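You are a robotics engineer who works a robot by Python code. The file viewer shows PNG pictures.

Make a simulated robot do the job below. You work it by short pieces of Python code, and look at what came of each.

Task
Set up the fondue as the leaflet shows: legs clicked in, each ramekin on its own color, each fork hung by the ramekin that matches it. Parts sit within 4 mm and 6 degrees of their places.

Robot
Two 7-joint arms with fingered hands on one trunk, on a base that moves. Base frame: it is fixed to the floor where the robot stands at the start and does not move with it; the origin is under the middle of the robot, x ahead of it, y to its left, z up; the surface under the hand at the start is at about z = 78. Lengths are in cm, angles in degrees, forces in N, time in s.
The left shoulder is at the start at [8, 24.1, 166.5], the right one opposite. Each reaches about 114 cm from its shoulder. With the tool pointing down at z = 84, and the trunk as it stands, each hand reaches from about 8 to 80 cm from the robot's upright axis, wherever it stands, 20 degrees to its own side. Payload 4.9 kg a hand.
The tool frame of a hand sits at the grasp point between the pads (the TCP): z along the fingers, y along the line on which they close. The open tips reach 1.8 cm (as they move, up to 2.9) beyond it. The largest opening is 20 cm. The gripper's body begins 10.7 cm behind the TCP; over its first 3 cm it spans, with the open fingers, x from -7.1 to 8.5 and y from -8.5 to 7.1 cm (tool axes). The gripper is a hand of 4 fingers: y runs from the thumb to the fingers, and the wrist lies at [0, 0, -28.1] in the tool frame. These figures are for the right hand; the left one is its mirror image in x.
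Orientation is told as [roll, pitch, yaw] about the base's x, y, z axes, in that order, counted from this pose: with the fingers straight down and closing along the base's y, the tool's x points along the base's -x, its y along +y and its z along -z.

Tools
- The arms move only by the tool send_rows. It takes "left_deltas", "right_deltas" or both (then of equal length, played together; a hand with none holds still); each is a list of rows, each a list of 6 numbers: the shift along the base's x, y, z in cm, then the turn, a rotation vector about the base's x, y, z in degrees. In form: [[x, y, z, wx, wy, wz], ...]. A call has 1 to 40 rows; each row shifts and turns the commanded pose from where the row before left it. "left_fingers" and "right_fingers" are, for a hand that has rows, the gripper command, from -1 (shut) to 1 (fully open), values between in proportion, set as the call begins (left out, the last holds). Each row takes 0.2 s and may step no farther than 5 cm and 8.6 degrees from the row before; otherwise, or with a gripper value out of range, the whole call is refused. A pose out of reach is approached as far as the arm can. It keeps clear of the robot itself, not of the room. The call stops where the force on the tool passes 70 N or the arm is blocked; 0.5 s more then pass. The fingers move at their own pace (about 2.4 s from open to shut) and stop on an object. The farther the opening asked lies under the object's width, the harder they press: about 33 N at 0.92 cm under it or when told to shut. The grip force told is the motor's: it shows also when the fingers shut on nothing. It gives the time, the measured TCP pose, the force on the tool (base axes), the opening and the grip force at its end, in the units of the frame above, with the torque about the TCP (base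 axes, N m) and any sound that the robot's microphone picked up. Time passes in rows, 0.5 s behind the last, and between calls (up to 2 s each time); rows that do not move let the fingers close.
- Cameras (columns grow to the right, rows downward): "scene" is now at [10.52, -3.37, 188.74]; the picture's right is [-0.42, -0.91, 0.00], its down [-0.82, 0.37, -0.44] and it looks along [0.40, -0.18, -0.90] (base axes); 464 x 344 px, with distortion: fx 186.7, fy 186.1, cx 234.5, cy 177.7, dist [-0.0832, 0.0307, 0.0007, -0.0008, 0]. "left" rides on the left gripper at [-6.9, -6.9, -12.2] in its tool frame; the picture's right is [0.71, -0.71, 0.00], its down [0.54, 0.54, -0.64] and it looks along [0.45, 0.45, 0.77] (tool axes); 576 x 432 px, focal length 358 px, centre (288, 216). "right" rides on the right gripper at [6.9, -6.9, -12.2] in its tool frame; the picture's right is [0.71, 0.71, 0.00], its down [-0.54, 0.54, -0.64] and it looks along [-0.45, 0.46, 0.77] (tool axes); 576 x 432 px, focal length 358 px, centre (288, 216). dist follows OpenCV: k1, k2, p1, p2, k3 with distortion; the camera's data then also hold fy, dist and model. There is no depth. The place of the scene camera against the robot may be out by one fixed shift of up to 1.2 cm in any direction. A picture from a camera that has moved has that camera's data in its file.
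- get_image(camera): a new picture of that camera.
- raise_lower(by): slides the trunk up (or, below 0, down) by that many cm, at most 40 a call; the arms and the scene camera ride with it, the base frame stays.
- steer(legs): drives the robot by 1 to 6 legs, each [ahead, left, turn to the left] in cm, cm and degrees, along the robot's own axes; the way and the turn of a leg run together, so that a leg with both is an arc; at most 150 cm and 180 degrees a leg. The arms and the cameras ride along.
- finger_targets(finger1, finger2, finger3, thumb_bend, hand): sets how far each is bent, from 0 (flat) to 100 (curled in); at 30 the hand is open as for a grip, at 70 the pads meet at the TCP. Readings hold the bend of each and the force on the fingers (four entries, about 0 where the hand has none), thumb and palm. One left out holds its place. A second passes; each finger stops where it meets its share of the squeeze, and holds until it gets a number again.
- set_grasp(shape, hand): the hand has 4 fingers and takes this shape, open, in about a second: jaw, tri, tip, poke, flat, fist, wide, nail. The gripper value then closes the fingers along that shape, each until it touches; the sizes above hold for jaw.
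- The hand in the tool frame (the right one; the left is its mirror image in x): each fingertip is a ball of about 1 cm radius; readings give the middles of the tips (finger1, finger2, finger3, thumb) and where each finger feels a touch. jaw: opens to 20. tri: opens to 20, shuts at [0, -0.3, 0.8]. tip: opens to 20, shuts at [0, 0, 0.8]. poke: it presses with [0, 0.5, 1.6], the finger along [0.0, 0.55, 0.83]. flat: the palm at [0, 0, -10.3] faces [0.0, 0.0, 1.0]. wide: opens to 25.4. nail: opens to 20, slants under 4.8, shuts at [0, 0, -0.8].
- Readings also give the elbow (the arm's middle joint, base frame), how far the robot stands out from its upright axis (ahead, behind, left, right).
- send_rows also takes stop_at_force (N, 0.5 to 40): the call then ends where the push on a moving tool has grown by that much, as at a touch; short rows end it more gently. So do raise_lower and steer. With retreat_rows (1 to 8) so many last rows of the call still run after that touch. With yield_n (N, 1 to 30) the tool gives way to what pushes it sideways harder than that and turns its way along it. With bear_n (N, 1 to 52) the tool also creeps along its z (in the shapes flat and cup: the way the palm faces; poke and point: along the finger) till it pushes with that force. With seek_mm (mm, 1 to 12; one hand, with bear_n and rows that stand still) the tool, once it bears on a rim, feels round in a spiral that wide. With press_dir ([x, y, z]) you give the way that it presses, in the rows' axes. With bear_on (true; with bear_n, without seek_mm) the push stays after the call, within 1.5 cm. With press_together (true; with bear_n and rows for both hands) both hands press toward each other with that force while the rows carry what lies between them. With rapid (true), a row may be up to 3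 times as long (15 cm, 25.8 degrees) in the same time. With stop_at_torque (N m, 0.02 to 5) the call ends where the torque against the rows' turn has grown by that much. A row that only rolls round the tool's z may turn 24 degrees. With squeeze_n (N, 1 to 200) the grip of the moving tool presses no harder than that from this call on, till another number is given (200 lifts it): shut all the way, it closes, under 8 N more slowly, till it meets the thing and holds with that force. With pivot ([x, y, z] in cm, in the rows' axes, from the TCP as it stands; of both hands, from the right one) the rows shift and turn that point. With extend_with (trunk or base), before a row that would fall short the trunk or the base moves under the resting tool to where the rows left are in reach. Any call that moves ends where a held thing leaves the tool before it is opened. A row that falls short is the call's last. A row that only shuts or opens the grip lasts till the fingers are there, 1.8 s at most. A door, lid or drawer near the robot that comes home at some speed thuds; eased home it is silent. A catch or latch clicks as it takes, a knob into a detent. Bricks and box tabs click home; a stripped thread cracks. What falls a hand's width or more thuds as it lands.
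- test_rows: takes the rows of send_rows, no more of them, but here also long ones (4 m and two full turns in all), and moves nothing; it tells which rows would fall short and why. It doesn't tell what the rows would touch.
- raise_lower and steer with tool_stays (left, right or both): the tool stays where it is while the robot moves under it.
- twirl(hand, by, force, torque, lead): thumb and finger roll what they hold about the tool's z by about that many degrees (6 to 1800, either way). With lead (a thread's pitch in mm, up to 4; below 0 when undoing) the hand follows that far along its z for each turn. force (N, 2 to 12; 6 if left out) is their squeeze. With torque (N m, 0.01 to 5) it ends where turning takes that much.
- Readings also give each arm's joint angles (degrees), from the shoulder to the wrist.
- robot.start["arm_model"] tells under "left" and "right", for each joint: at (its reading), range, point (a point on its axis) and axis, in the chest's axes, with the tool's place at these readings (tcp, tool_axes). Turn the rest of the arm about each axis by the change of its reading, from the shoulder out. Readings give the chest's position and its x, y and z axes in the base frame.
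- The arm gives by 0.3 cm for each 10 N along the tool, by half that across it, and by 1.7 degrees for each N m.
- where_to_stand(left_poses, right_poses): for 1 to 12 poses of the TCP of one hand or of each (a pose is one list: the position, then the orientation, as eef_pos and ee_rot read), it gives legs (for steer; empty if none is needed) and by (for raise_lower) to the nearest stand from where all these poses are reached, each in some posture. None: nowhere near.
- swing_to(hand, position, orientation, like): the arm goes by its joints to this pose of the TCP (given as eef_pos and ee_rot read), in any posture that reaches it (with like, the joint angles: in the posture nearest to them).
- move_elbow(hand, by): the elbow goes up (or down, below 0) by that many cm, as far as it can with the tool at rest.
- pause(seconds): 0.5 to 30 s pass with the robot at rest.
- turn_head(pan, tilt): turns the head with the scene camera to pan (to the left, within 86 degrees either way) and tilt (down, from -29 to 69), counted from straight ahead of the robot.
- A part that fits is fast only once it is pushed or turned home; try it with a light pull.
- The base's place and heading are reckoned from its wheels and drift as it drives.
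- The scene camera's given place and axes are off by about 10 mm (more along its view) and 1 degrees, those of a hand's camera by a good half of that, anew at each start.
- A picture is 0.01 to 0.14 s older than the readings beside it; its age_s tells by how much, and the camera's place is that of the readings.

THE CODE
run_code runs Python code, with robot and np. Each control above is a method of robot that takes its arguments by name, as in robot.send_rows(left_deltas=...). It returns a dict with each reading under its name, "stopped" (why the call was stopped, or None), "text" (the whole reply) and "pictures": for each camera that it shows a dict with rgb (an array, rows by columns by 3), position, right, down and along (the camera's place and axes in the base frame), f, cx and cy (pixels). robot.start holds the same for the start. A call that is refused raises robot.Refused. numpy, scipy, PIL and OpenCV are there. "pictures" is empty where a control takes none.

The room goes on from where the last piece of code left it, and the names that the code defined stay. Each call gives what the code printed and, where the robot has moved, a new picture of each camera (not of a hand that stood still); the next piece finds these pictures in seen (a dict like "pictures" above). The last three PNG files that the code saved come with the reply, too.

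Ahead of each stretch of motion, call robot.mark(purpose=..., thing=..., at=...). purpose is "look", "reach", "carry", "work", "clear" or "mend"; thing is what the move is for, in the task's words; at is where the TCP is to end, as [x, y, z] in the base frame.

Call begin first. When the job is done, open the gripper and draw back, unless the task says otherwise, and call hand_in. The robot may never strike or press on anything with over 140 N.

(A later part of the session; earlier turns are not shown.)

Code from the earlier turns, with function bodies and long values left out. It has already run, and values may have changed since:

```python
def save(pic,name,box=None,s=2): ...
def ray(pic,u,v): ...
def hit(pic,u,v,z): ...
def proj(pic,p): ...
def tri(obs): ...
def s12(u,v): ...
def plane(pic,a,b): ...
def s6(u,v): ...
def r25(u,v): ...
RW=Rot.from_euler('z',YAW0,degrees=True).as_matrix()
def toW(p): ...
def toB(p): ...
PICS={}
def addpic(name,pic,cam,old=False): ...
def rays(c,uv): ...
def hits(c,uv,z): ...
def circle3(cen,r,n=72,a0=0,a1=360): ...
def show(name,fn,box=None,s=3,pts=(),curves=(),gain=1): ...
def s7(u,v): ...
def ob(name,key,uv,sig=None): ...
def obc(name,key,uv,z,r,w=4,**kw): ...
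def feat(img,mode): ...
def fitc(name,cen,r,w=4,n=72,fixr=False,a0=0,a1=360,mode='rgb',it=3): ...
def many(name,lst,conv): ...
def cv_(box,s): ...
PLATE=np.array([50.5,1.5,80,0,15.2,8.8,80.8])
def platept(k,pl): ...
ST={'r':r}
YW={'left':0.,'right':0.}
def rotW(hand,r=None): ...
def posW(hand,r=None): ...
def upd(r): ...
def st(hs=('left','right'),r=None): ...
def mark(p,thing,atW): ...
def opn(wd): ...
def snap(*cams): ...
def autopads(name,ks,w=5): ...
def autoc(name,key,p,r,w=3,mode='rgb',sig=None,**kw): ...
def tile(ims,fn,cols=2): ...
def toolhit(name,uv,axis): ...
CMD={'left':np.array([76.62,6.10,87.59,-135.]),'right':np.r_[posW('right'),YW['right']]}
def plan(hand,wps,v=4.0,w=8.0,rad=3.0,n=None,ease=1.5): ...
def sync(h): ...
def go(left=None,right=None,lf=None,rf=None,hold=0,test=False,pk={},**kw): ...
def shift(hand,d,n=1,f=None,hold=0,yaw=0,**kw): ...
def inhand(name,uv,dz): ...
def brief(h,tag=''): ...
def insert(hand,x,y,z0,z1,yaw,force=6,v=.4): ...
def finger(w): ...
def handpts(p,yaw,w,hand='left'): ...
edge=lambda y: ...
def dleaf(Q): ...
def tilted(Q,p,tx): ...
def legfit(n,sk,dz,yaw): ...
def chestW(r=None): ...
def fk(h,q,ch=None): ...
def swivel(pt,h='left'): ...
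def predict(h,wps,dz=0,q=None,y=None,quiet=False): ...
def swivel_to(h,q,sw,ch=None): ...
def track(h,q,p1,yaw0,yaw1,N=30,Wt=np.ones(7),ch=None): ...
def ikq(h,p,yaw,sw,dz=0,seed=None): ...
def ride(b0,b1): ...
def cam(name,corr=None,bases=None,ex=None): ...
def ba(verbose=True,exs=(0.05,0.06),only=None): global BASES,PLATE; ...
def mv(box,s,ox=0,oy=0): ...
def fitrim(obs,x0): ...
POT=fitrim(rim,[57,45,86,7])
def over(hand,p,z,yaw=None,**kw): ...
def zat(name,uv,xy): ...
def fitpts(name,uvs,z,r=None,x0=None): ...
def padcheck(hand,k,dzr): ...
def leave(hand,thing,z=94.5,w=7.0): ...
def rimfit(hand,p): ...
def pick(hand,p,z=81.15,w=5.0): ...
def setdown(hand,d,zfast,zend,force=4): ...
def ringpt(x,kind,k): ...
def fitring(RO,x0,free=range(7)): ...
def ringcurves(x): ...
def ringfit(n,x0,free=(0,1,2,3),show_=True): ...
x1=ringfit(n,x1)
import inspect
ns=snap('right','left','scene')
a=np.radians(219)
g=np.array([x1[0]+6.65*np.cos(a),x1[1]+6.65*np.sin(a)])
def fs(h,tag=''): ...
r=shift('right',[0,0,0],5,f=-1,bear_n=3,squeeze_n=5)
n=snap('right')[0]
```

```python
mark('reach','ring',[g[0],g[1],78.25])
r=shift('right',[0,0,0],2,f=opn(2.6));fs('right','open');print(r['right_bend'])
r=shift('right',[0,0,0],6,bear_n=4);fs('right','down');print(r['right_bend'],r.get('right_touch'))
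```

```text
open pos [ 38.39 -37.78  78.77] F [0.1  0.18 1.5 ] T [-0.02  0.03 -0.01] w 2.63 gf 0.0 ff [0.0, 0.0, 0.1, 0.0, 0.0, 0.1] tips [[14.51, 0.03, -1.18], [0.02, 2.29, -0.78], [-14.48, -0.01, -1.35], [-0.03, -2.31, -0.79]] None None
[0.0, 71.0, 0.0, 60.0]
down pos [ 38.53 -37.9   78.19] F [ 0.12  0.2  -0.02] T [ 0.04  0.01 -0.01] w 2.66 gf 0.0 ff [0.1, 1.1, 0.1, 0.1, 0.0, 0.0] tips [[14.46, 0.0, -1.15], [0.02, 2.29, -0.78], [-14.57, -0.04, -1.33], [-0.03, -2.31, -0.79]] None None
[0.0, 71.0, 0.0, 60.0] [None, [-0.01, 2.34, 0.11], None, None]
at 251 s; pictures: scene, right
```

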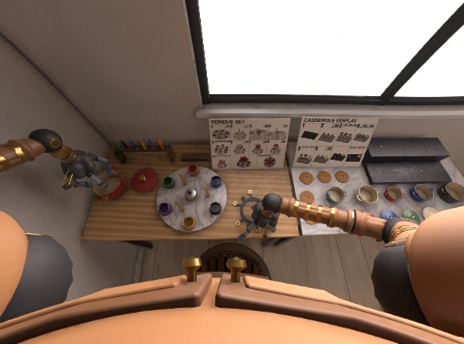

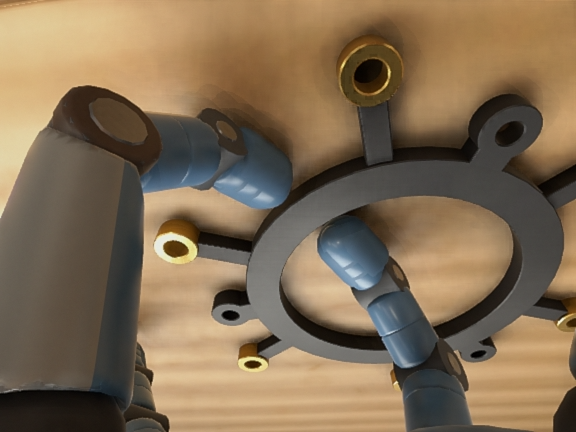

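```python
r=shift('right',[0,0,0],3,bear_n=4);fs('right','down');print(r['right_bend'],r.get('right_touch'))
r=shift('right',[0,0,0],4,f=opn(1.0),bear_n=4,squeeze_n=8);fs('right','pinch');print(r['right_bend'],r.get('right_touch'))
n=snap('right')[0];show(n,'a.png',None,2.2,curves=ringcurves(x1))
```

```text
down pos [ 38.52 -37.9   78.18] F [0.19 0.11 3.34] T [-0.01 -0.01 -0.05] w 2.61 gf 0.1 ff [0.0, 2.1, 0.0, 0.0, 1.8, 0.0] tips [[14.46, 0.0, -1.15], [0.02, 2.21, -0.81], [-14.57, -0.04, -1.33], [-0.06, -2.18, -0.74]] None None
[0.0, 71.0, 0.0, 60.0] [None, [0.08, 2.22, 0.12], None, [0.01, -2.2, 0.04]]
pinch pos [ 38.53 -37.88  78.15] F [0.   0.49 3.46] T [ 0.07  0.   -0.01] w 1.46 gf 8.2 ff [3.8, 4.2, 3.2, 0.0, 4.1, 0.0] tips [[13.91, 0.06, -0.73], [0.04, 1.66, -0.91], [-13.81, -0.03, -0.58], [0.01, -1.63, -0.9]] None None
[0.0, 73.0, 11.0, 62.0] [[13.89, -0.03, 0.02], [0.14, 0.84, -0.8], [-13.79, 0.05, 0.14], [-0.07, -0.78, -0.83]]
pics ['R67']
at 253 s; pictures: scene, right, a.png
```

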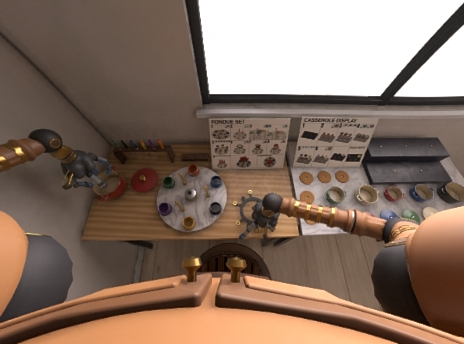

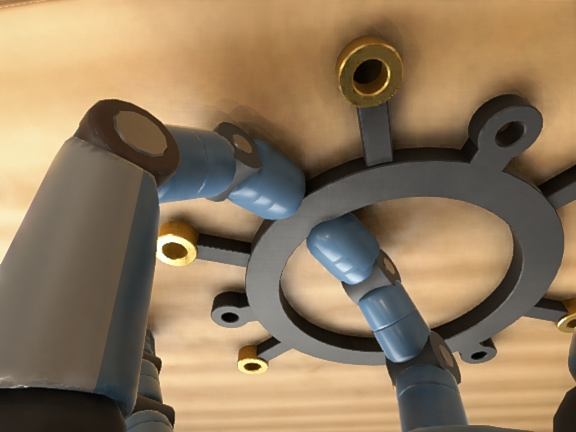

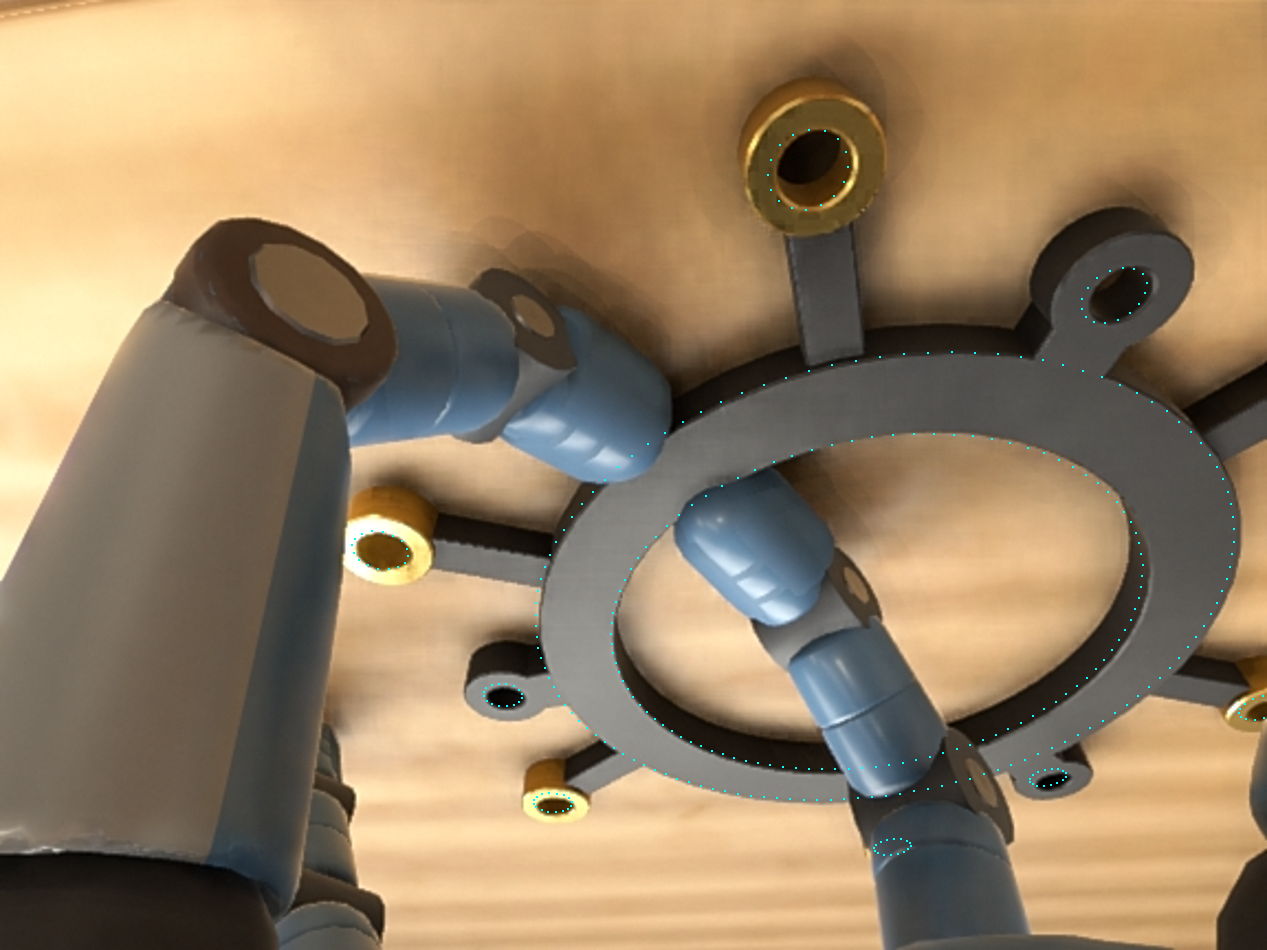

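```python
r=shift('right',[0,0,0],3,f=opn(0.5),squeeze_n=20,stop_at_force=15);fs('right','pinch20');print(r['right_bend'],r.get('right_touch'))
```

```text
pinch20 pos [ 38.4  -37.82  78.15] F [0.06 0.17 5.01] T [ 0.21  0.09 -0.07] w 1.17 gf 20.1 ff [5.9, 15.5, 4.2, 0.0, 14.5, 0.0] tips [[13.65, -0.01, -0.45], [-0.05, 1.4, -0.78], [-13.66, -0.01, -0.6], [0.0, -1.45, -0.89]] None None
[8.0, 73.0, 11.0, 62.0] [[13.75, -0.01, 0.15], [0.29, 0.78, -0.26], [-13.76, 0.06, 0.16], [-0.21, -0.88, -0.7]]
at 254 s; pictures: scene, right
```

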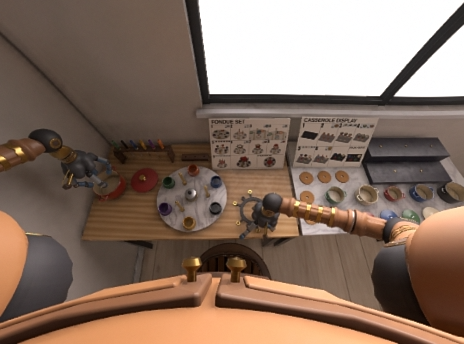

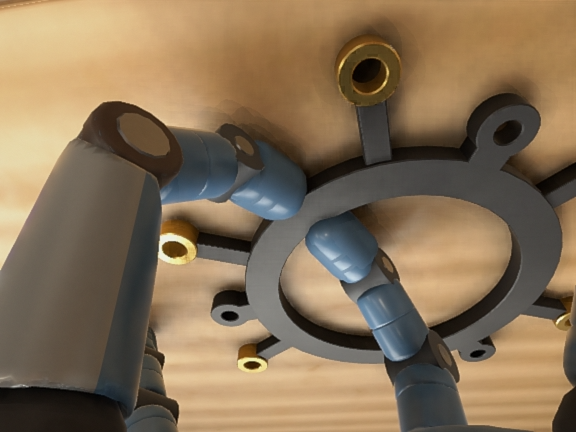

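```python
mark('carry','ring',[g[0],g[1],79.8])
r=upd(robot.finger_targets(finger1=0,finger3=0,hand='right'));fs('right','spare out');print(r['right_bend'],r.get('right_touch'))
if min(r['right_finger forces'][1],r['right_finger forces'][4])>8:
    sync('right')
    r=shift('right',[0,0,1.6],3,hold=3);fs('right','lift');print(r['right_bend'],r.get('right_touch'))
n=snap('right')[0];show(n,'a.png',None,2.2,curves=ringcurves(x1))
```

```text
spare out pos [ 38.37 -37.87  78.16] F [-0.4  -0.01  5.15] T [ 0.   -0.14 -0.08] w 12.82 gf 16.9 ff [0.0, 16.6, 0.5, 0.1, 16.0, 0.1] tips [[14.19, 0.03, -1.01], [0.02, 1.65, -0.79], [-13.93, 0.06, -0.71], [-0.04, -1.5, -0.84]] None None
[0.0, 73.0, 0.0, 62.0] [None, [0.29, 0.88, -0.28], [-13.89, -0.04, 0.23], [-0.06, -0.86, -0.84]]
lift pos [ 38.46 -37.9   79.71] F [ 0.33 -0.24 -4.8 ] T [-0.04  0.05  0.  ] w 12.69 gf 11.1 ff [0.0, 11.6, 0.0, 0.0, 11.3, 0.1] tips [[14.04, -0.14, -0.91], [0.0, 1.65, -0.54], [-13.84, -0.01, -0.6], [0.01, -1.34, -0.85]] None None
[0.0, 72.0, 0.0, 63.0] [None, [0.0, 0.93, -0.51], None, [-0.19, -0.54, -0.24]]
pics ['R68']
at 256 s; pictures: scene, right, a.png
```

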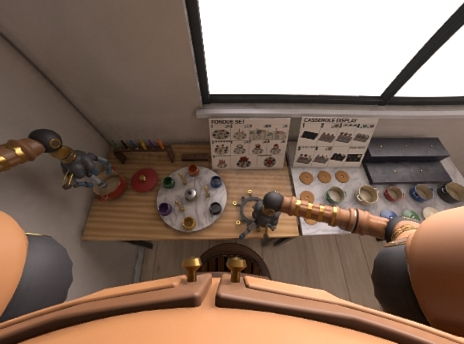

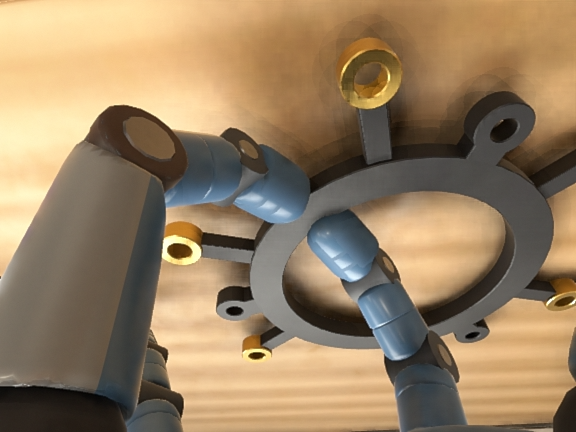

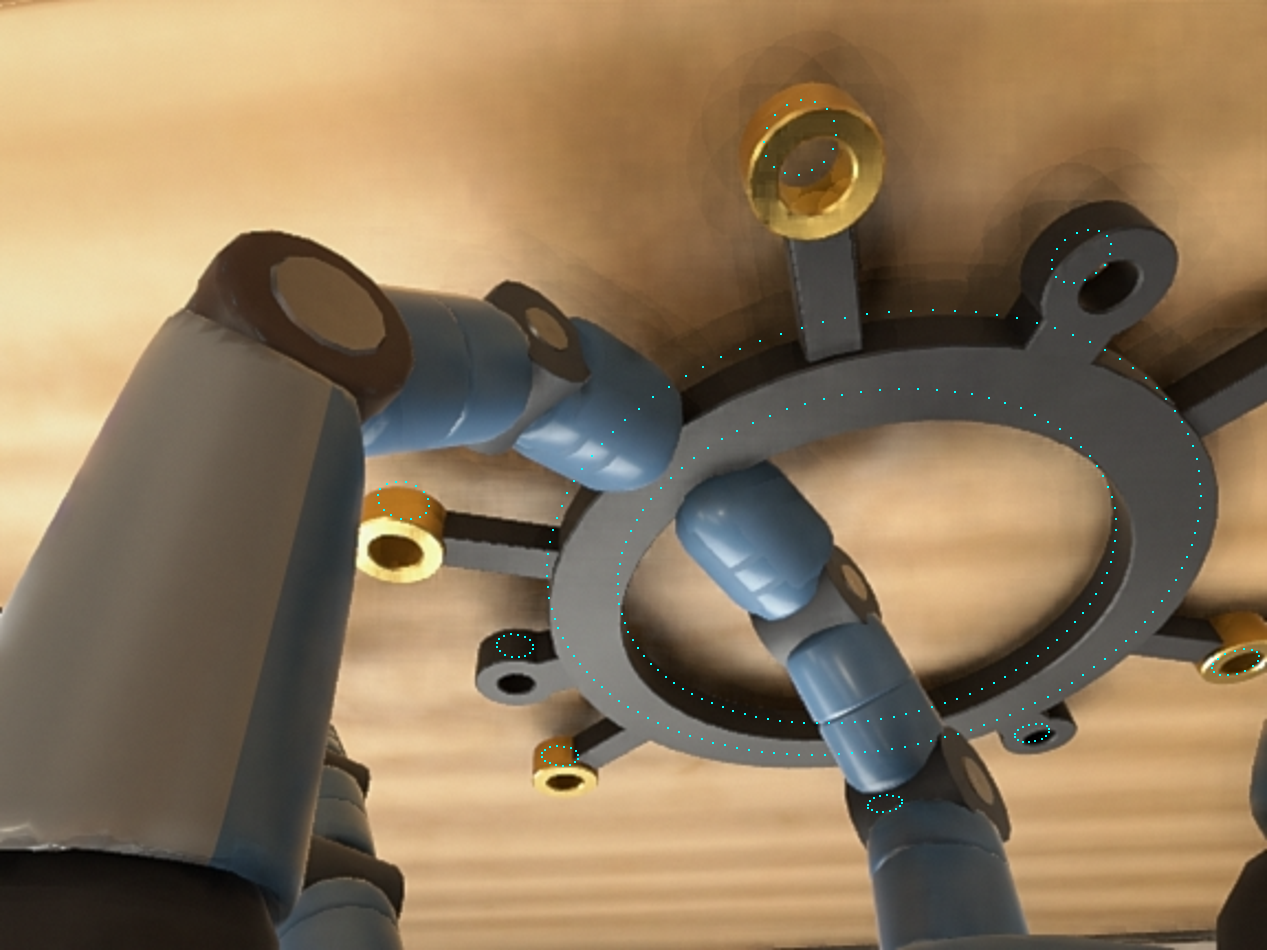

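```python
r=upd(robot.pause(seconds=3));fs('right','pause');print(r.get('right_touch'))
print([l for l in r['text'].split('\n') if 'allow' in l])
n=snap('right')[0]
print(np.abs(cam(n)['rgb'].astype(int)-cam('R68')['rgb'].astype(int)).mean())
for nn in ['R67','R68',n]:
    c=cam(nn)
tile([show('R67',None,(250,20,560,240),2.2),show('R68',None,(250,20,560,240),2.2),show(n,None,(250,20,560,240),2.2)],'a.png') if False else None
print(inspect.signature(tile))
eL=ringpt(x1,'e',2);eR=ringpt(x1,'e',5);print(eL,eR)
predict('left',[(50,25,104,-105),(40,-15,100,-50),(eL[0],eL[1],88,-36),(eL[0],eL[1],78.2,-36),(eL[0],eL[1],94,-36),(45.47,9.08,94,-43.4)])
predict('right',[(eR[0],eR[1],82,-36),(eR[0],eR[1],78.2,-36),(eR[0],eR[1],94,-36),(56.83,-9.38,94,-43.4)])
go(left=[(50,25,104,-105),(40,-15,100,-50),(eL[0],eL[1],88,-36),(eL[0],eL[1],78.2,-36)],right=[(eR[0],eR[1],82,-36),(eR[0],eR[1],78.2,-36)],test=True)
```

```text
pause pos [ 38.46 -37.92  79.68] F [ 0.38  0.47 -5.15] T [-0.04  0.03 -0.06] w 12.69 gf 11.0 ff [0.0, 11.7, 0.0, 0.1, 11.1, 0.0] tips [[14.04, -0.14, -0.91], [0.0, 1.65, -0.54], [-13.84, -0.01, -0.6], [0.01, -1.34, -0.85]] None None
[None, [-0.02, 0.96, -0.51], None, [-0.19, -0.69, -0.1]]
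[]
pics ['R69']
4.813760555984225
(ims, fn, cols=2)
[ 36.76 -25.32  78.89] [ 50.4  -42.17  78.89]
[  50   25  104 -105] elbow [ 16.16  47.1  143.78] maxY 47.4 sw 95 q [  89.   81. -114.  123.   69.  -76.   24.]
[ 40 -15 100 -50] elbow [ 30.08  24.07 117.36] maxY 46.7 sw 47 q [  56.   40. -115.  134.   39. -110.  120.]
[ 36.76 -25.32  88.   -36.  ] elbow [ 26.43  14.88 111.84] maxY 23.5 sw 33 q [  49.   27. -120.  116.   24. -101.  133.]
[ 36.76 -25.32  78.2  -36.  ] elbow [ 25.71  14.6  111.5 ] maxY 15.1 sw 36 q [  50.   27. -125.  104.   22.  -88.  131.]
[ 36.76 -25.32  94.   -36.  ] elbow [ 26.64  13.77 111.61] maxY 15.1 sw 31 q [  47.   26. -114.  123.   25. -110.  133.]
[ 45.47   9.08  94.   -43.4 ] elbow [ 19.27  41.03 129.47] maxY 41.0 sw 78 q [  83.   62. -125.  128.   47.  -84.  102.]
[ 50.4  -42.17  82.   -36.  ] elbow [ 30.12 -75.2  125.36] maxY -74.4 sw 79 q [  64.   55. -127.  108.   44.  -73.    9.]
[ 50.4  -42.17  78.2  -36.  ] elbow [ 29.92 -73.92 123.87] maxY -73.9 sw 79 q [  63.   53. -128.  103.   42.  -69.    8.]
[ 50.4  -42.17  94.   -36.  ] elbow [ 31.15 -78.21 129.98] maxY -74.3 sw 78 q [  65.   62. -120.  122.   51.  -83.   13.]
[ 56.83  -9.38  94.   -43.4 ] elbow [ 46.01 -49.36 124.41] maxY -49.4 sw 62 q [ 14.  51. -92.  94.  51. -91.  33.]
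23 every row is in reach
at 259 s; pictures: scene
```

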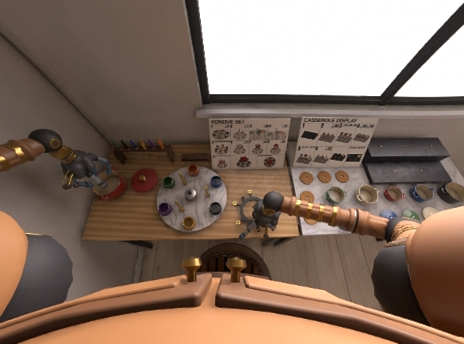

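```python
am=robot.start['arm_model']
for h in am:
    print(h,[ (j['range']) for j in (am[h]['joints'] if 'joints' in am[h] else [])] or am[h])
print(PLATE, POT)
for k in ['left','right']: print(CMD[k],posW(k))
T=lambda **k:go(test=True,**k)
T(left=[(50,25,104,-105),(40,-15,100,-50),(eL[0],eL[1],88,-36),(eL[0],eL[1],78.2,-36)],right=[(eR[0],eR[1],82,-36),(eR[0],eR[1],78.2,-36)])
# whole way in one test: long rows
def longrows(h,wps):
    c=CMD[h][:4].copy();out=[]
    for w in wps:
        w=np.array(w,float);out.append(np.r_[RW@(w[:3]-c[:3]),0,0,w[3]-c[3]].round(3).tolist());c=w
    return out
L=[(50,25,104,-105),(40,-15,100,-50),(eL[0],eL[1],88,-36),(eL[0],eL[1],78.2,-36),(eL[0],eL[1],94,-36),(45.47,9.08,94,-43.4),(45.47,9.08,91.3,-43.4)]
R=[(38.4,-37.9,82,-51),(eR[0],eR[1],82,-36),(eR[0],eR[1],82,-36),(eR[0],eR[1],78.2,-36),(eR[0],eR[1],94,-36),(56.83,-9.38,94,-43.4),(56.83,-9.38,91.3,-43.4)]
print(robot.test_rows(left_deltas=longrows('left',L),right_deltas=longrows('right',R))['text'])
```

```text
left {'at': [-1.54, 18.52, -15.01, 97.78, 5.21, -115.45, 108.07], 'range': [[-107.0, 107.0], [-66.0, 124.0], [-147.0, 147.0], [2.0, 147.0], [-164.0, 164.0], [-115.0, 115.0], [-172.0, 172.0]], 'point': [[7.31, 24.35, 11.04], [7.35, 24.33, 0.01], [11.66, 24.2, -12.7], [25.47, 22.72, -41.05], [38.6, 18.83, -39.0], [62.62, 10.99, -26.76], [62.66, 10.98, -33.76]], 'axis': [[-0.0039, 0.0014, 1.0], [-0.027, -0.9996, 0.0013], [-0.3212, 0.0099, 0.947], [-0.2711, -0.959, -0.0819], [-0.8556, 0.2791, -0.436], [-0.31, -0.9507, -0.0003], [-0.0067, 0.0019, 1.0]], 'slides': [False, False, False, False, False, False, False], 'tcp': [62.81, 10.94, -54.83], 'tool_axes': [[-1.0, -0.0001, -0.0067], [-0.0001, 1.0, -0.0019], [0.0067, -0.0019, -1.0]]}
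right {'at': [60.26, 27.32, -48.02, 96.68, 21.92, -113.94, -96.31], 'range': [[-107.0, 107.0], [-66.0, 124.0], [-147.0, 147.0], [2.0, 147.0], [-164.0, 164.0], [-115.0, 115.0], [-172.0, 172.0]], 'point': [[7.31, -23.84, 11.11], [7.35, -23.86, 0.08], [10.45, -29.22, -11.82], [21.58, -42.34, -38.3], [34.94, -45.37, -36.36], [60.37, -48.16, -24.79], [60.41, -48.18, -31.79]], 'axis': [[0.0039, -0.0014, -1.0], [-0.8683, -0.496, -0.0027], [0.2311, -0.3998, -0.887], [-0.2546, -0.9048, 0.3415], [0.9058, -0.0994, 0.412], [-0.1097, -0.994, 0.0014], [0.0065, -0.0021, -1.0]], 'slides': [False, False, False, False, False, False, False], 'tcp': [60.55, -48.22, -52.86], 'tool_axes': [[-1.0, -0.0003, -0.0065], [-0.0003, 1.0, -0.0021], [0.0065, -0.0021, -1.0]]}
[51.15 -0.15 80.05  1.61 15.18  8.8  80.95] [56.22 46.04 85.52  7.56]
[  53.    41.    98.  -132.2    0.     0. ] [52.94 41.15 97.98]
[ 38.37 -37.87  79.76 -51.    -0.04  -0.42] [ 38.46 -37.92  79.68]
23 every row is in reach
every row is in reach
left fingertips at the last pose, as now bent (base frame): [[60.8, -23.9, 90.3], [65.3, -19.4, 90.5], [60.8, -14.9, 90.4], [56.3, -19.3, 90.4]]
right fingertips at the last pose, as now bent (base frame): [[55.1, -26.4, 91.9], [56.9, -40.6, 91.7], [55.1, -54.3, 91.7], [53.9, -40.5, 92.0]]
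at 259 s; pictures: scene
```

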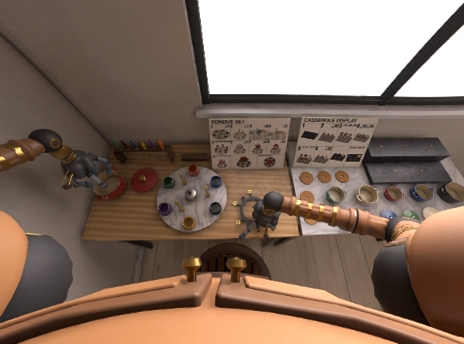

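```python
mark('mend','ring',[38.4,-37.9,78.3])
r=shift('right',[0,0,-1.42],3);fs('right','down')
r=shift('right',[0,0,0],2,f=opn(3.2));fs('right','open');print(r['right_bend'])
mark('reach','ring',[eL[0],eL[1],78.2])
r=upd(robot.set_grasp(shape='nail',hand='left'));print(r['stopped'],r['left_fingertips'])
sync('right')
Lp=[(46,15,100,-100),(37,-12,99,-50),(35.5,-20.5,92,-36),(eL[0],eL[1],82,-36)]
Rp=[(38.4,-37.9,81.6,-51),(eR[0],eR[1],81.6,-36)]
def go2(left=None,right=None,nl=None,nr=None,dl=0,dr=0,lf=None,rf=None,pk={},test=False,hold=0,**kw):
    # each hand at its own pace; dl/dr rows of delay
    a={};W={}
    for h,w,n,d in (('left',left,nl,dl),('right',right,nr,dr)):
        if w is not None: a[h+'_deltas']=[[0]*6]*d+plan(h,w,n=n,**pk);W[h]=w
    N=max(len(x) for x in a.values())+hold
    for k in a: a[k]=a[k]+[[0]*6]*(N-len(a[k]))
    if test: t=robot.test_rows(**a)['text'];print(N,t[:600]);return t
    if lf is not None: a['left_fingers']=lf
    if rf is not None: a['right_fingers']=rf
    r=robot.send_rows(**a,**kw)
    for h,w in W.items():
        if not r['stopped']: YW[h]=w[-1][3]
    upd(r)
    for h,w in W.items():
        if r['stopped'] or 'bear_n' in kw: sync(h)
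        else: CMD[h]=np.r_[w[-1],np.zeros(6-len(w[-1]))].astype(float)
    return r
t=go2(Lp,Rp,nr=12,test=True)
n=snap('right')[0];x2=ringfit(n,x1)
```

```text
down pos [ 38.47 -37.81  78.54] F [-2.33 -2.06  6.4 ] T [ 0.06 -0.04 -0.08] w 12.4 gf 15.0 ff [0.0, 13.3, 0.1, 0.0, 16.6, 0.0] tips [[13.88, -0.09, -0.68], [0.0, 1.65, -0.54], [-14.19, -0.04, -0.8], [0.01, -1.34, -0.85]] None None
open pos [ 38.52 -37.86  78.21] F [-0.73 -0.69  2.52] T [-0.01  0.01 -0.01] w 3.2 gf 0.1 ff [0.0, 0.0, 0.0, 0.1, 0.0, 0.1] tips [[14.29, 0.01, -1.07], [0.03, 2.35, -1.12], [-14.08, -0.03, -0.94], [0.06, -2.22, -0.99]] None None
[0.0, 72.0, 0.0, 59.0]
None [[-13.53, -0.02, -0.34], [-0.03, 10.87, 0.92], [14.47, 0.04, -1.03], [0.01, -10.87, 1.0]]
21 every row is in reach
left fingertips at the last pose, as now bent (base frame): [[31.4, -50.1, 82.5], [40.5, -35.1, 81.1], [27.9, -22.2, 83.1], [18.8, -37.8, 81.1]]
right fingertips at the last pose, as now bent (base frame): [[24.9, -43.8, 82.7], [29.2, -57.8, 82.3], [28.5, -72.6, 82.8], [24.2, -58.4, 82.3]]
pics ['R70']
[ 43.66 -33.58  78.93   9.35  10.84   8.82   0.  ] rms 0.37 [2, 0, 5, 0]
in hand [5.14 4.28 0.7 ] yaw rel 60.454878447633114
at 263 s; pictures: scene, right, left, a.png
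```

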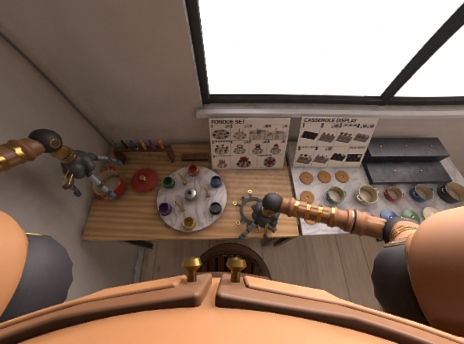

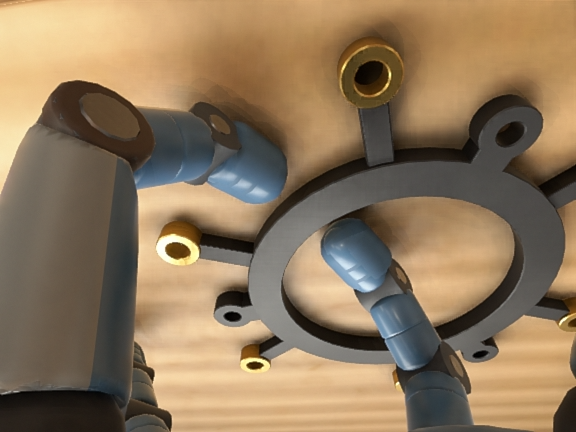

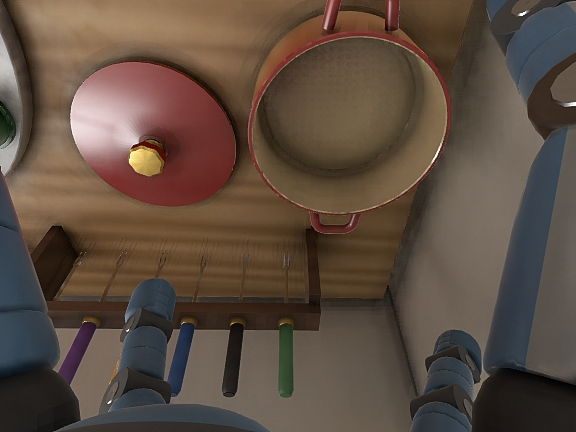

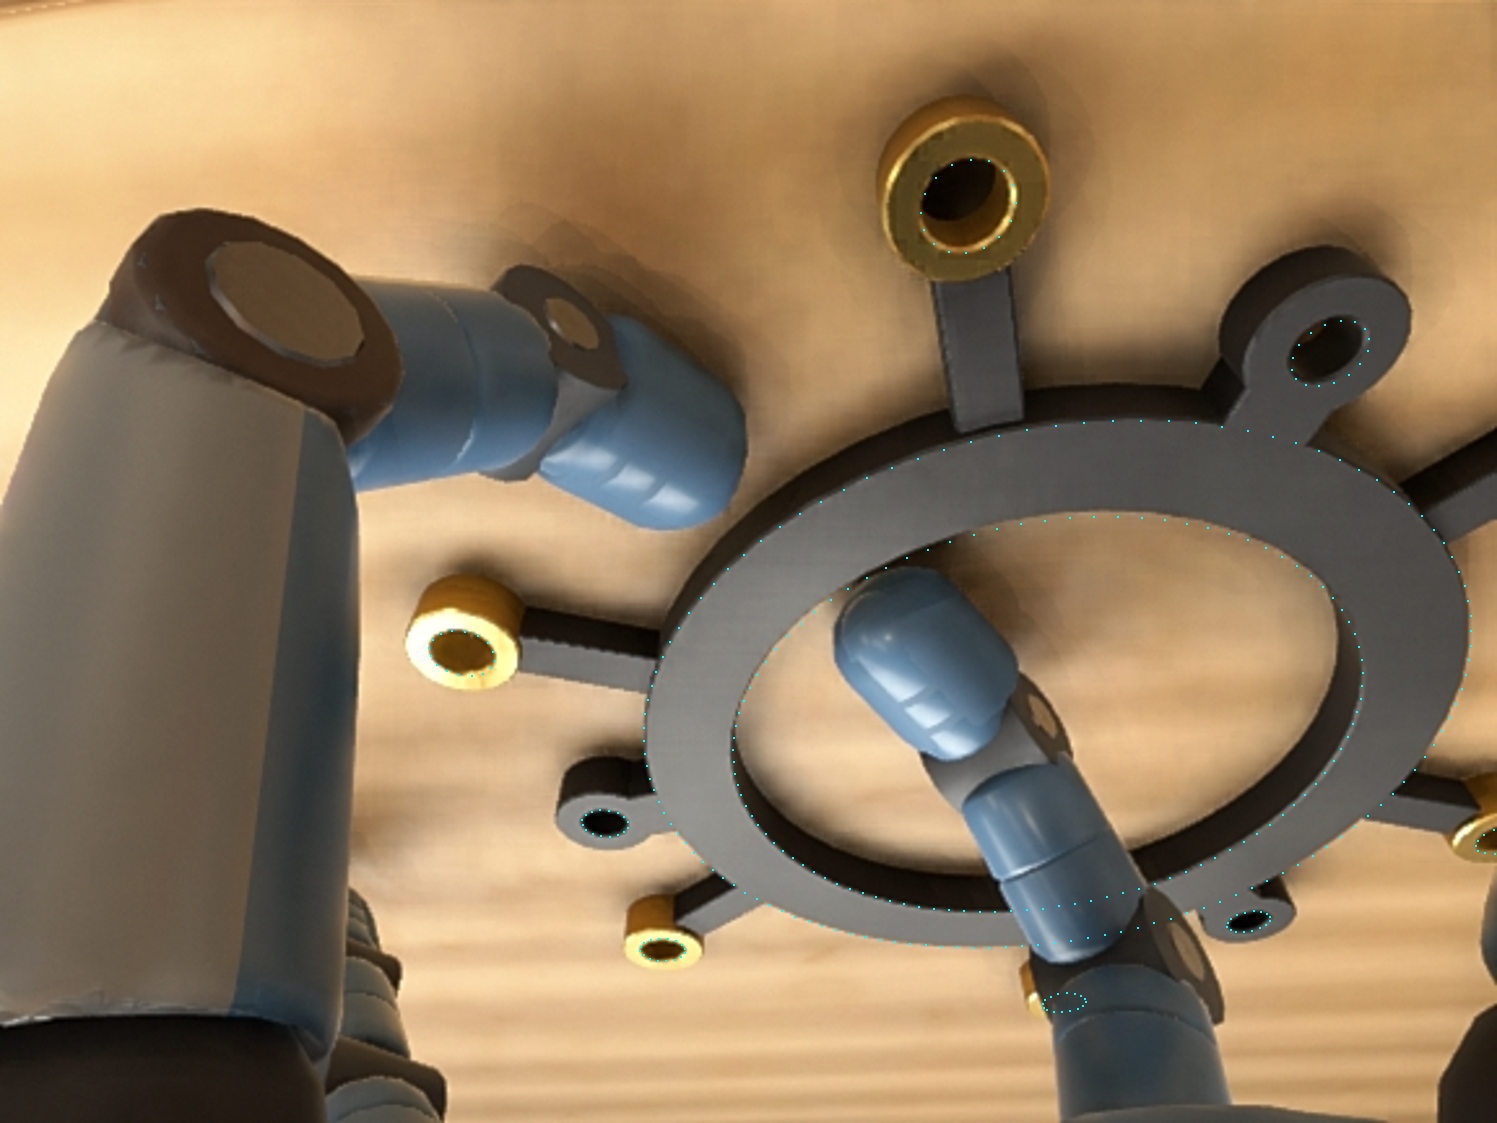

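```python
nPot=snap('left')[0]
eL=ringpt(x2,'e',2);eR=ringpt(x2,'e',5)
Lp=[(46,15,100,-100),(37,-12,99,-50),(35.5,-20.5,92,-36),(eL[0]+.1,eL[1],81.2,-36)]
Rp=[(38.5,-37.9,81.4,-51),(eR[0],eR[1],81.2,-36)]
r=go2(Lp,Rp,nl=24,nr=12,lf=opn(3.3));print(r['stopped']);brief('left');brief('right');print(eL,eR)
ns=snap('left','right');show(ns[0],'a.png',None,2,curves=ringcurves(x2));show(ns[1],'b.png',None,2,curves=ringcurves(x2))
print(r['left_fingertips'],r['right_fingertips'],r['left_joint angles'])
```

```text
pics ['L71']
None
 t 268.4 [ 36.78 -25.27  81.01] F [-0.18 -0.93 -0.8 ] w 3.29 elbowY 15.6  []
 t 268.4 [ 50.33 -41.98  80.96] F [ 0.15 -0.28  0.  ] w 3.09 elbowY -75.2  []
[ 36.78 -25.2   78.93] [ 50.53 -41.96  78.93]
pics ['L72', 'R72']
[[-14.62, 0.01, -1.32], [-0.04, 2.65, -0.77], [14.47, 0.04, -1.03], [-0.01, -2.54, -0.82]] [[14.35, 0.03, -1.1], [0.02, 2.5, -0.76], [-14.62, -0.03, -1.3], [-0.02, -2.51, -0.75]] [45.2, 31.2, -123.5, 108.2, 25.3, -89.9, 136.6]
at 268 s; pictures: scene, right, left, a.png, b.png
```

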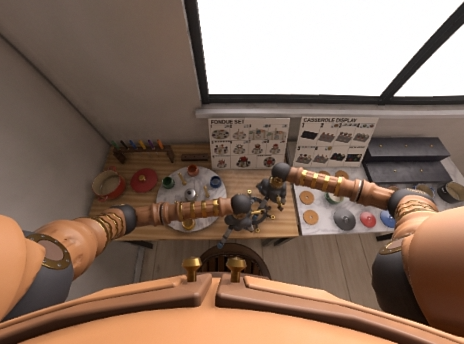

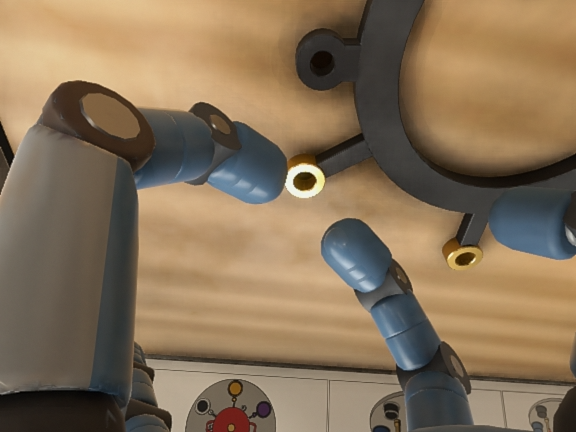

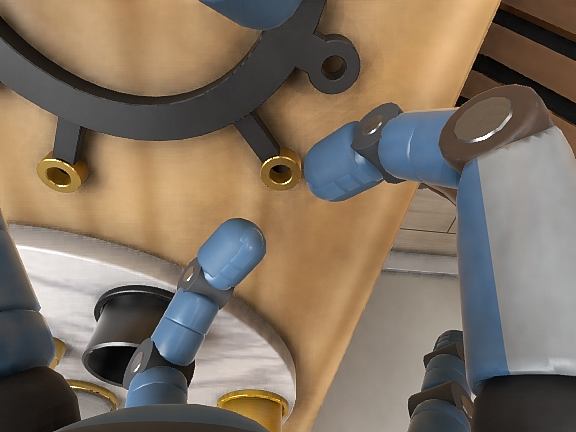

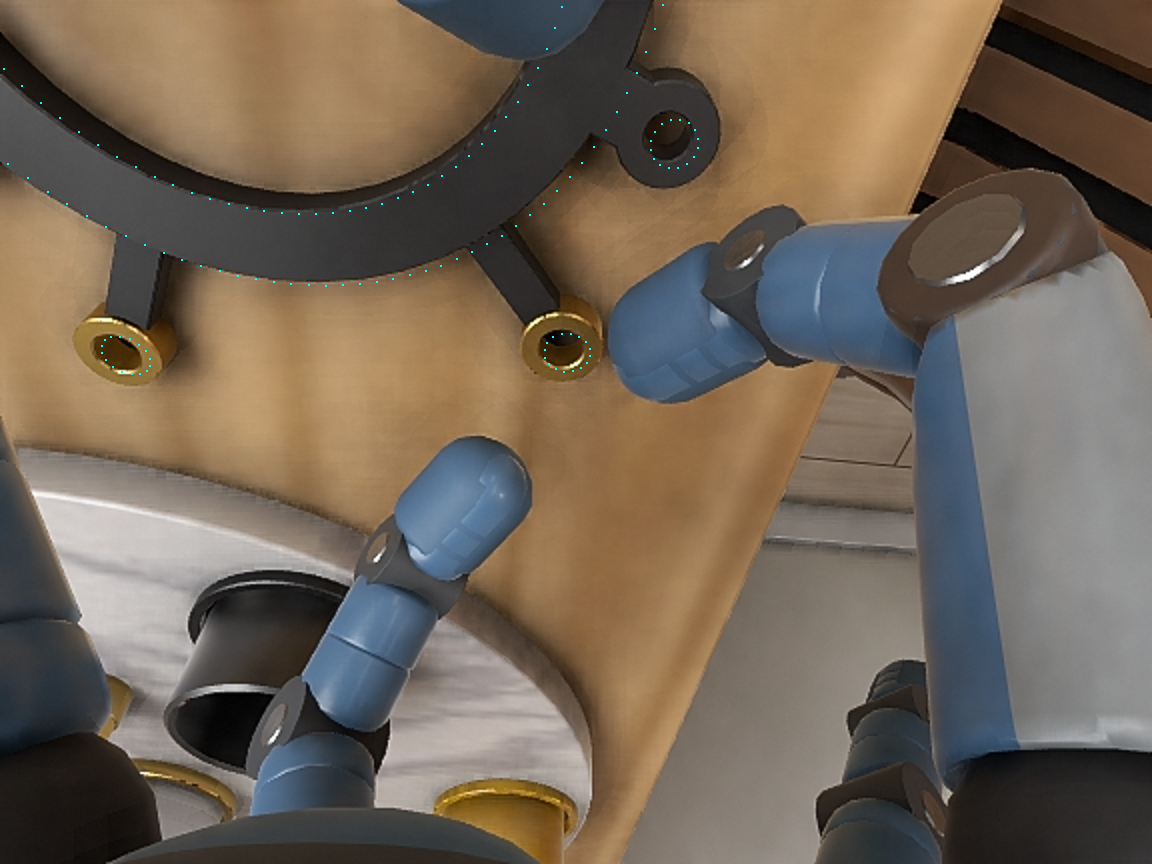

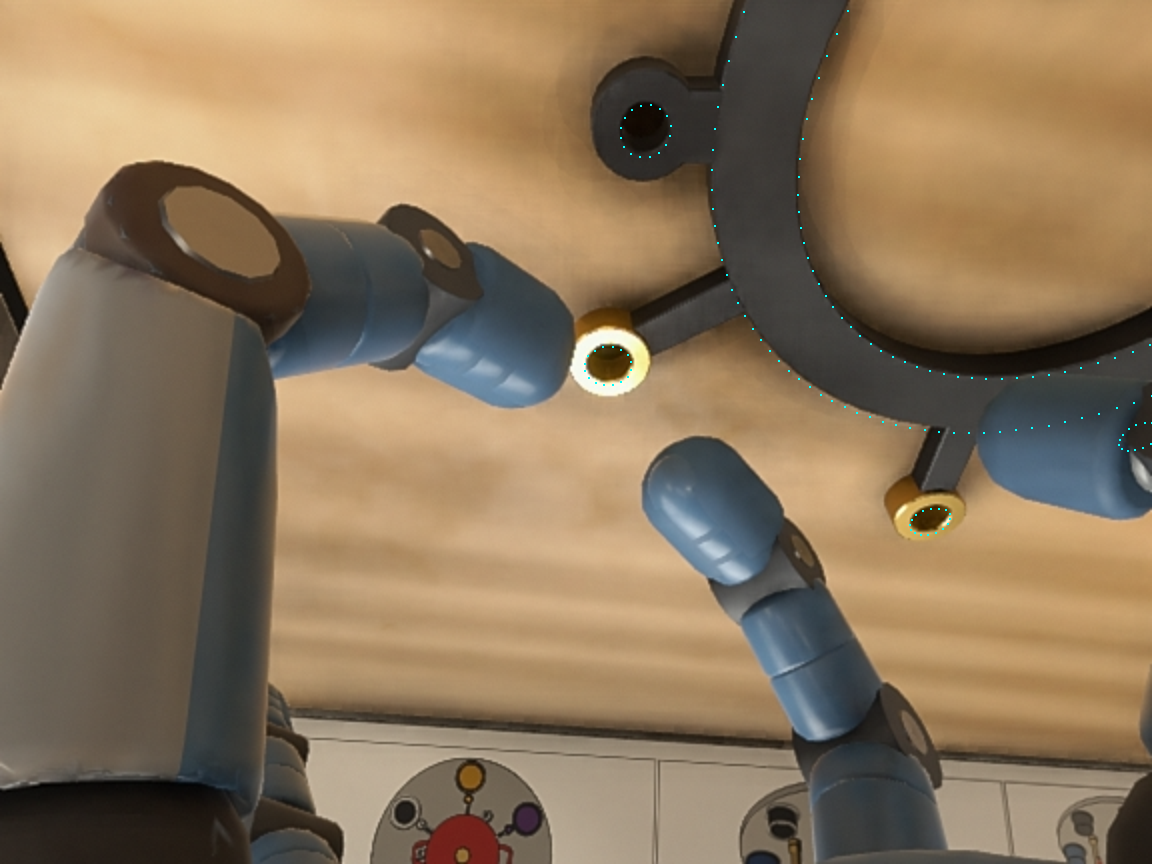

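```python
pL=hits(cam('L72'),[(562.5/2-.5,346.5/2-.5)],78.93)[0];pR=hits(cam('R72'),[(609.5/2-.5,362/2-.5)],78.93)[0]
print(pL,pR,np.linalg.norm(pL-pR))
dL=pL[:2]-posW('left')[:2];dR=pR[:2]-posW('right')[:2];print(dL,dR)
cl=CMD['left'].copy();cr=CMD['right'].copy()
zl=78.3+cl[2]-posW('left')[2];zr=78.3+cr[2]-posW('right')[2]
r=go2([(cl[0]+dL[0],cl[1]+dL[1],80,-36),(cl[0]+dL[0],cl[1]+dL[1],zl,-36)],[(cr[0]+dR[0],cr[1]+dR[1],80,-36),(cr[0]+dR[0],cr[1]+dR[1],zr,-36)],nl=4,nr=4,pk=dict(rad=.5))
fs('left');fs('right')
ns=snap('left','right');tile([show(ns[0],None,(180,80,420,300),3,pts=[pL]),show(ns[1],None,(180,80,420,300),3,pts=[pR])],'a.png')
```

```text
[ 36.92 -25.37  78.93] [ 50.4  -41.95  78.93] 21.368407755037126
[ 0.15 -0.1 ] [0.07 0.03]
 pos [ 36.93 -25.11  78.43] F [ 0.36 -0.2  -0.1 ] T [-0.01  0.01  0.  ] w 3.29 gf 0.0 ff [0.1, 0.0, 0.0, 0.1, 0.0, 0.0] tips [[-14.62, 0.01, -1.32], [-0.04, 2.65, -0.77], [14.47, 0.04, -1.03], [-0.01, -2.54, -0.82]] None None
 pos [ 50.56 -42.02  78.57] F [-0.13 -0.43  0.1 ] T [ 0.02 -0.01  0.01] w 3.09 gf 0.1 ff [0.0, 0.0, 0.0, 0.1, 0.0, 0.0] tips [[14.35, 0.03, -1.1], [0.02, 2.5, -0.76], [-14.62, -0.03, -1.3], [-0.02, -2.51, -0.75]] None None
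pics ['L73', 'R73']
at 270 s; pictures: scene, right, left, a.png
```

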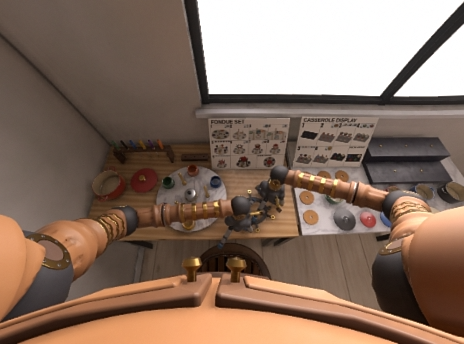

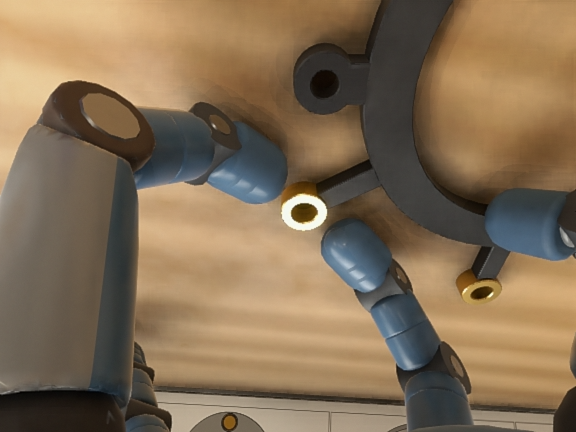

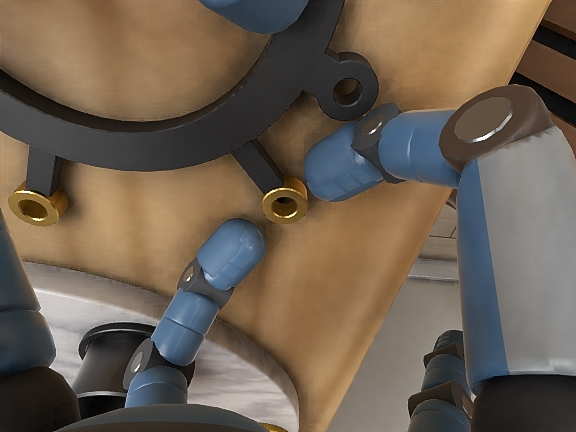

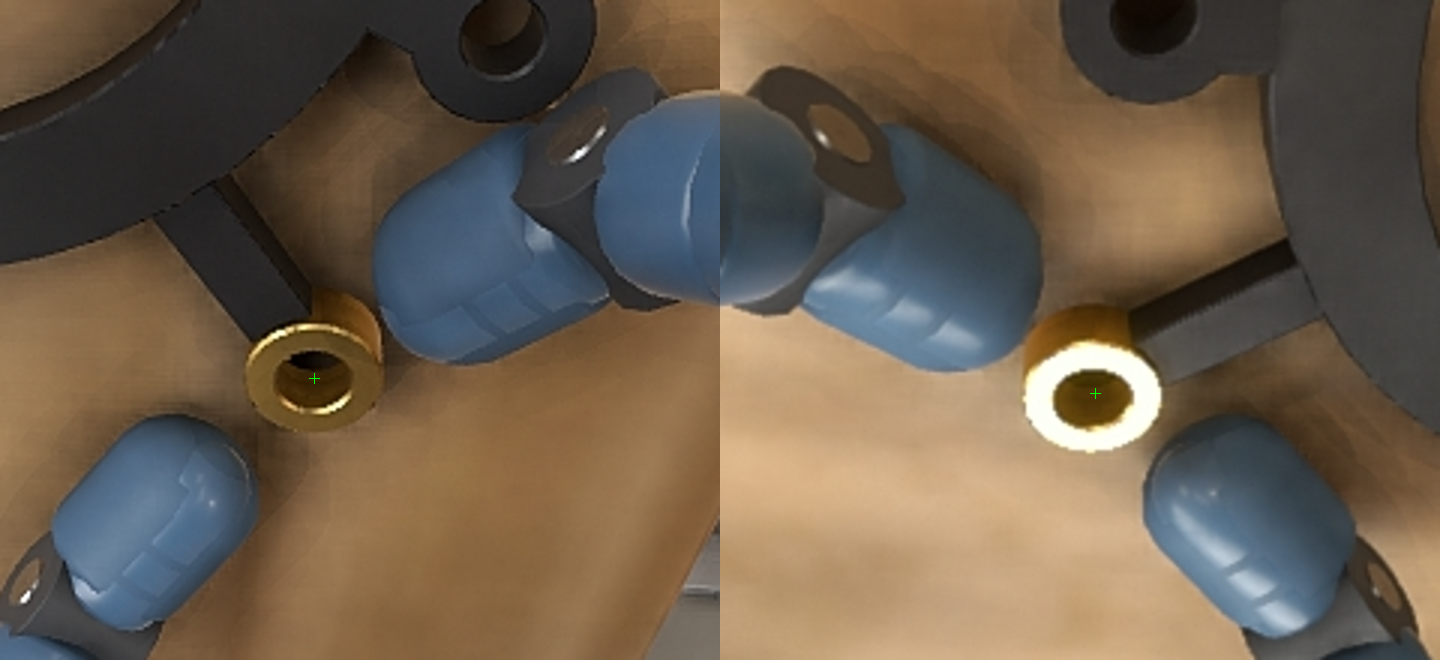

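```python
for n,h,p in (('L73','left',pL),('R73','right',pR)):
    d=PICS[n]
    for z in (78.9,79.05):
        f=fitc(n,np.r_[p[:2],z],.56,5,mode='dark',n=32,fixr=False,it=4)
        print(n,z,{k:v for k,v in f.items() if k!='pts'} if f else None)
        q=hits(cam(n),[f['uv']],z)[0];print('  tool',d['M'].T@(q-d['tcp']))
ims=[]
for n,h in (('L73','left'),('R73','right')):
    d=PICS[n];tips=[d['tcp']+d['M']@np.array(t) for t in ST['r'][h+'_fingertips']]
    ims.append(show(n,None,(180,80,420,300),3,pts=[tips[1],tips[3]],curves=[circle3(np.r_[d['tcp'][:2],79.0],.56,24),circle3(np.r_[d['tcp'][:2],79.0],1.0,40)]))
tile(ims,'a.png')
```

```text
L73 78.9 {'c': array([ 36.94, -25.3 ,  78.9 ]), 'r': np.float64(0.5424502400428143), 'uv': array([283.86, 206.22]), 'e': array([[270.72, 204.62],
       [270.78, 206.69],
       [270.75, 208.87],
       [271.63, 210.94],
       [274.14, 211.68],
       [275.54, 213.33],
       [277.56, 214.34],
       [279.71, 215.25],
       [282.06, 215.71],
       [284.47, 215.69],
       [286.89, 215.68],
       [289.07, 214.72],
       [291.06, 213.69],
       [292.91, 212.59],
       [294.56, 211.28],
       [295.65, 209.59],
       [296.3 , 207.74],
       [297.22, 205.8 ],
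       [297.24, 203.59],
       [295.7 , 201.88],
       [294.49, 200.04],
       [292.54, 198.8 ],
       [290.47, 197.7 ],
       [288.23, 196.71],
       [285.7 , 196.7 ],
       [283.24, 196.71],
       [280.77, 196.74],
       [278.52, 197.62],
       [276.58, 198.81],
       [274.36, 199.49],
       [272.81, 201.  ],
       [271.66, 202.74]]), 'res': np.float64(0.3023099227035537)}
  tool [-0.13 -0.15 -0.47]
L73 79.05 {'c': array([ 36.96, -25.42,  79.05]), 'r': np.float64(0.5343732356865232), 'uv': array([283.91, 206.23]), 'e': array([[270.76, 204.6 ],
       [270.81, 206.67],
       [270.67, 208.89],
       [271.66, 210.91],
       [274.17, 211.66],
       [275.57, 213.31],
       [277.6 , 214.32],
       [279.75, 215.23],
       [282.1 , 215.69],
       [284.51, 215.8 ],
       [286.91, 215.54],
       [289.11, 214.7 ],
       [291.1 , 213.67],
       [292.95, 212.56],
       [294.6 , 211.26],
       [295.69, 209.56],
       [296.34, 207.72],
       [297.14, 205.78],
       [297.29, 203.57],
       [295.63, 201.92],
       [294.45, 200.09],
       [292.59, 198.77],
       [290.51, 197.67],
       [288.24, 196.8 ],
       [285.74, 196.67],
       [283.28, 196.68],
       [280.83, 196.83],
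       [278.6 , 197.71],
       [276.49, 198.57],
       [274.48, 199.56],
       [272.84, 200.97],
       [271.69, 202.71]]), 'res': np.float64(0.28565046270194555)}
  tool [-0.21 -0.24 -0.62]
R73 78.9 {'c': array([ 50.54, -41.98,  78.9 ]), 'r': np.float64(0.5422811785738663), 'uv': array([303.4 , 212.66]), 'e': array([[301.22, 222.27],
       [303.66, 221.77],
       [305.99, 221.28],
       [308.23, 220.71],
       [310.7 , 220.6 ],
       [312.32, 218.97],
       [313.76, 217.45],
       [314.66, 215.74],
       [315.83, 214.23],
       [317.23, 212.43],
       [317.25, 210.27],
       [316.36, 208.25],
       [314.81, 206.63],
       [313.14, 205.06],
       [311.09, 203.78],
       [308.6 , 203.34],
       [306.14, 202.69],
       [303.54, 202.68],
       [300.92, 202.71],
       [298.55, 203.73],
       [296.25, 204.63],
       [294.06, 205.67],
       [292.54, 207.39],
       [291.49, 209.26],
       [290.7 , 211.14],
       [290.65, 213.12],
       [290.73, 215.11],
       [291.66, 216.92],
       [292.55, 218.94],
       [294.34, 220.35],
       [296.49, 221.31],
       [298.71, 222.28]]), 'res': np.float64(0.409855452202678)}
  tool [ 0.04  0.02 -0.33]
R73 79.05 {'c': array([ 50.42, -42.01,  79.05]), 'r': np.float64(0.5336844279998696), 'uv': array([303.37, 212.66]), 'e': array([[301.03, 222.29],
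       [303.47, 221.66],
       [305.79, 221.3 ],
       [308.04, 220.73],
       [310.51, 220.61],
       [312.22, 219.07],
       [313.58, 217.45],
       [314.61, 215.78],
       [315.8 , 214.21],
       [317.2 , 212.35],
       [317.21, 210.12],
       [316.3 , 208.05],
       [314.53, 206.54],
       [313.01, 204.78],
       [310.82, 203.71],
       [308.35, 203.27],
       [305.89, 202.75],
       [303.34, 202.75],
       [300.75, 202.77],
       [298.37, 203.66],
       [296.16, 204.66],
       [294.  , 205.69],
       [292.6 , 207.46],
       [291.47, 209.22],
       [290.69, 211.08],
       [290.76, 213.02],
       [290.71, 214.99],
       [291.63, 216.77],
       [292.59, 218.68],
       [294.13, 220.35],
       [296.28, 221.32],
       [298.51, 222.29]]), 'res': np.float64(0.3338800971956334)}
  tool [ 0.12 -0.07 -0.48]
at 270 s; pictures: a.png
```

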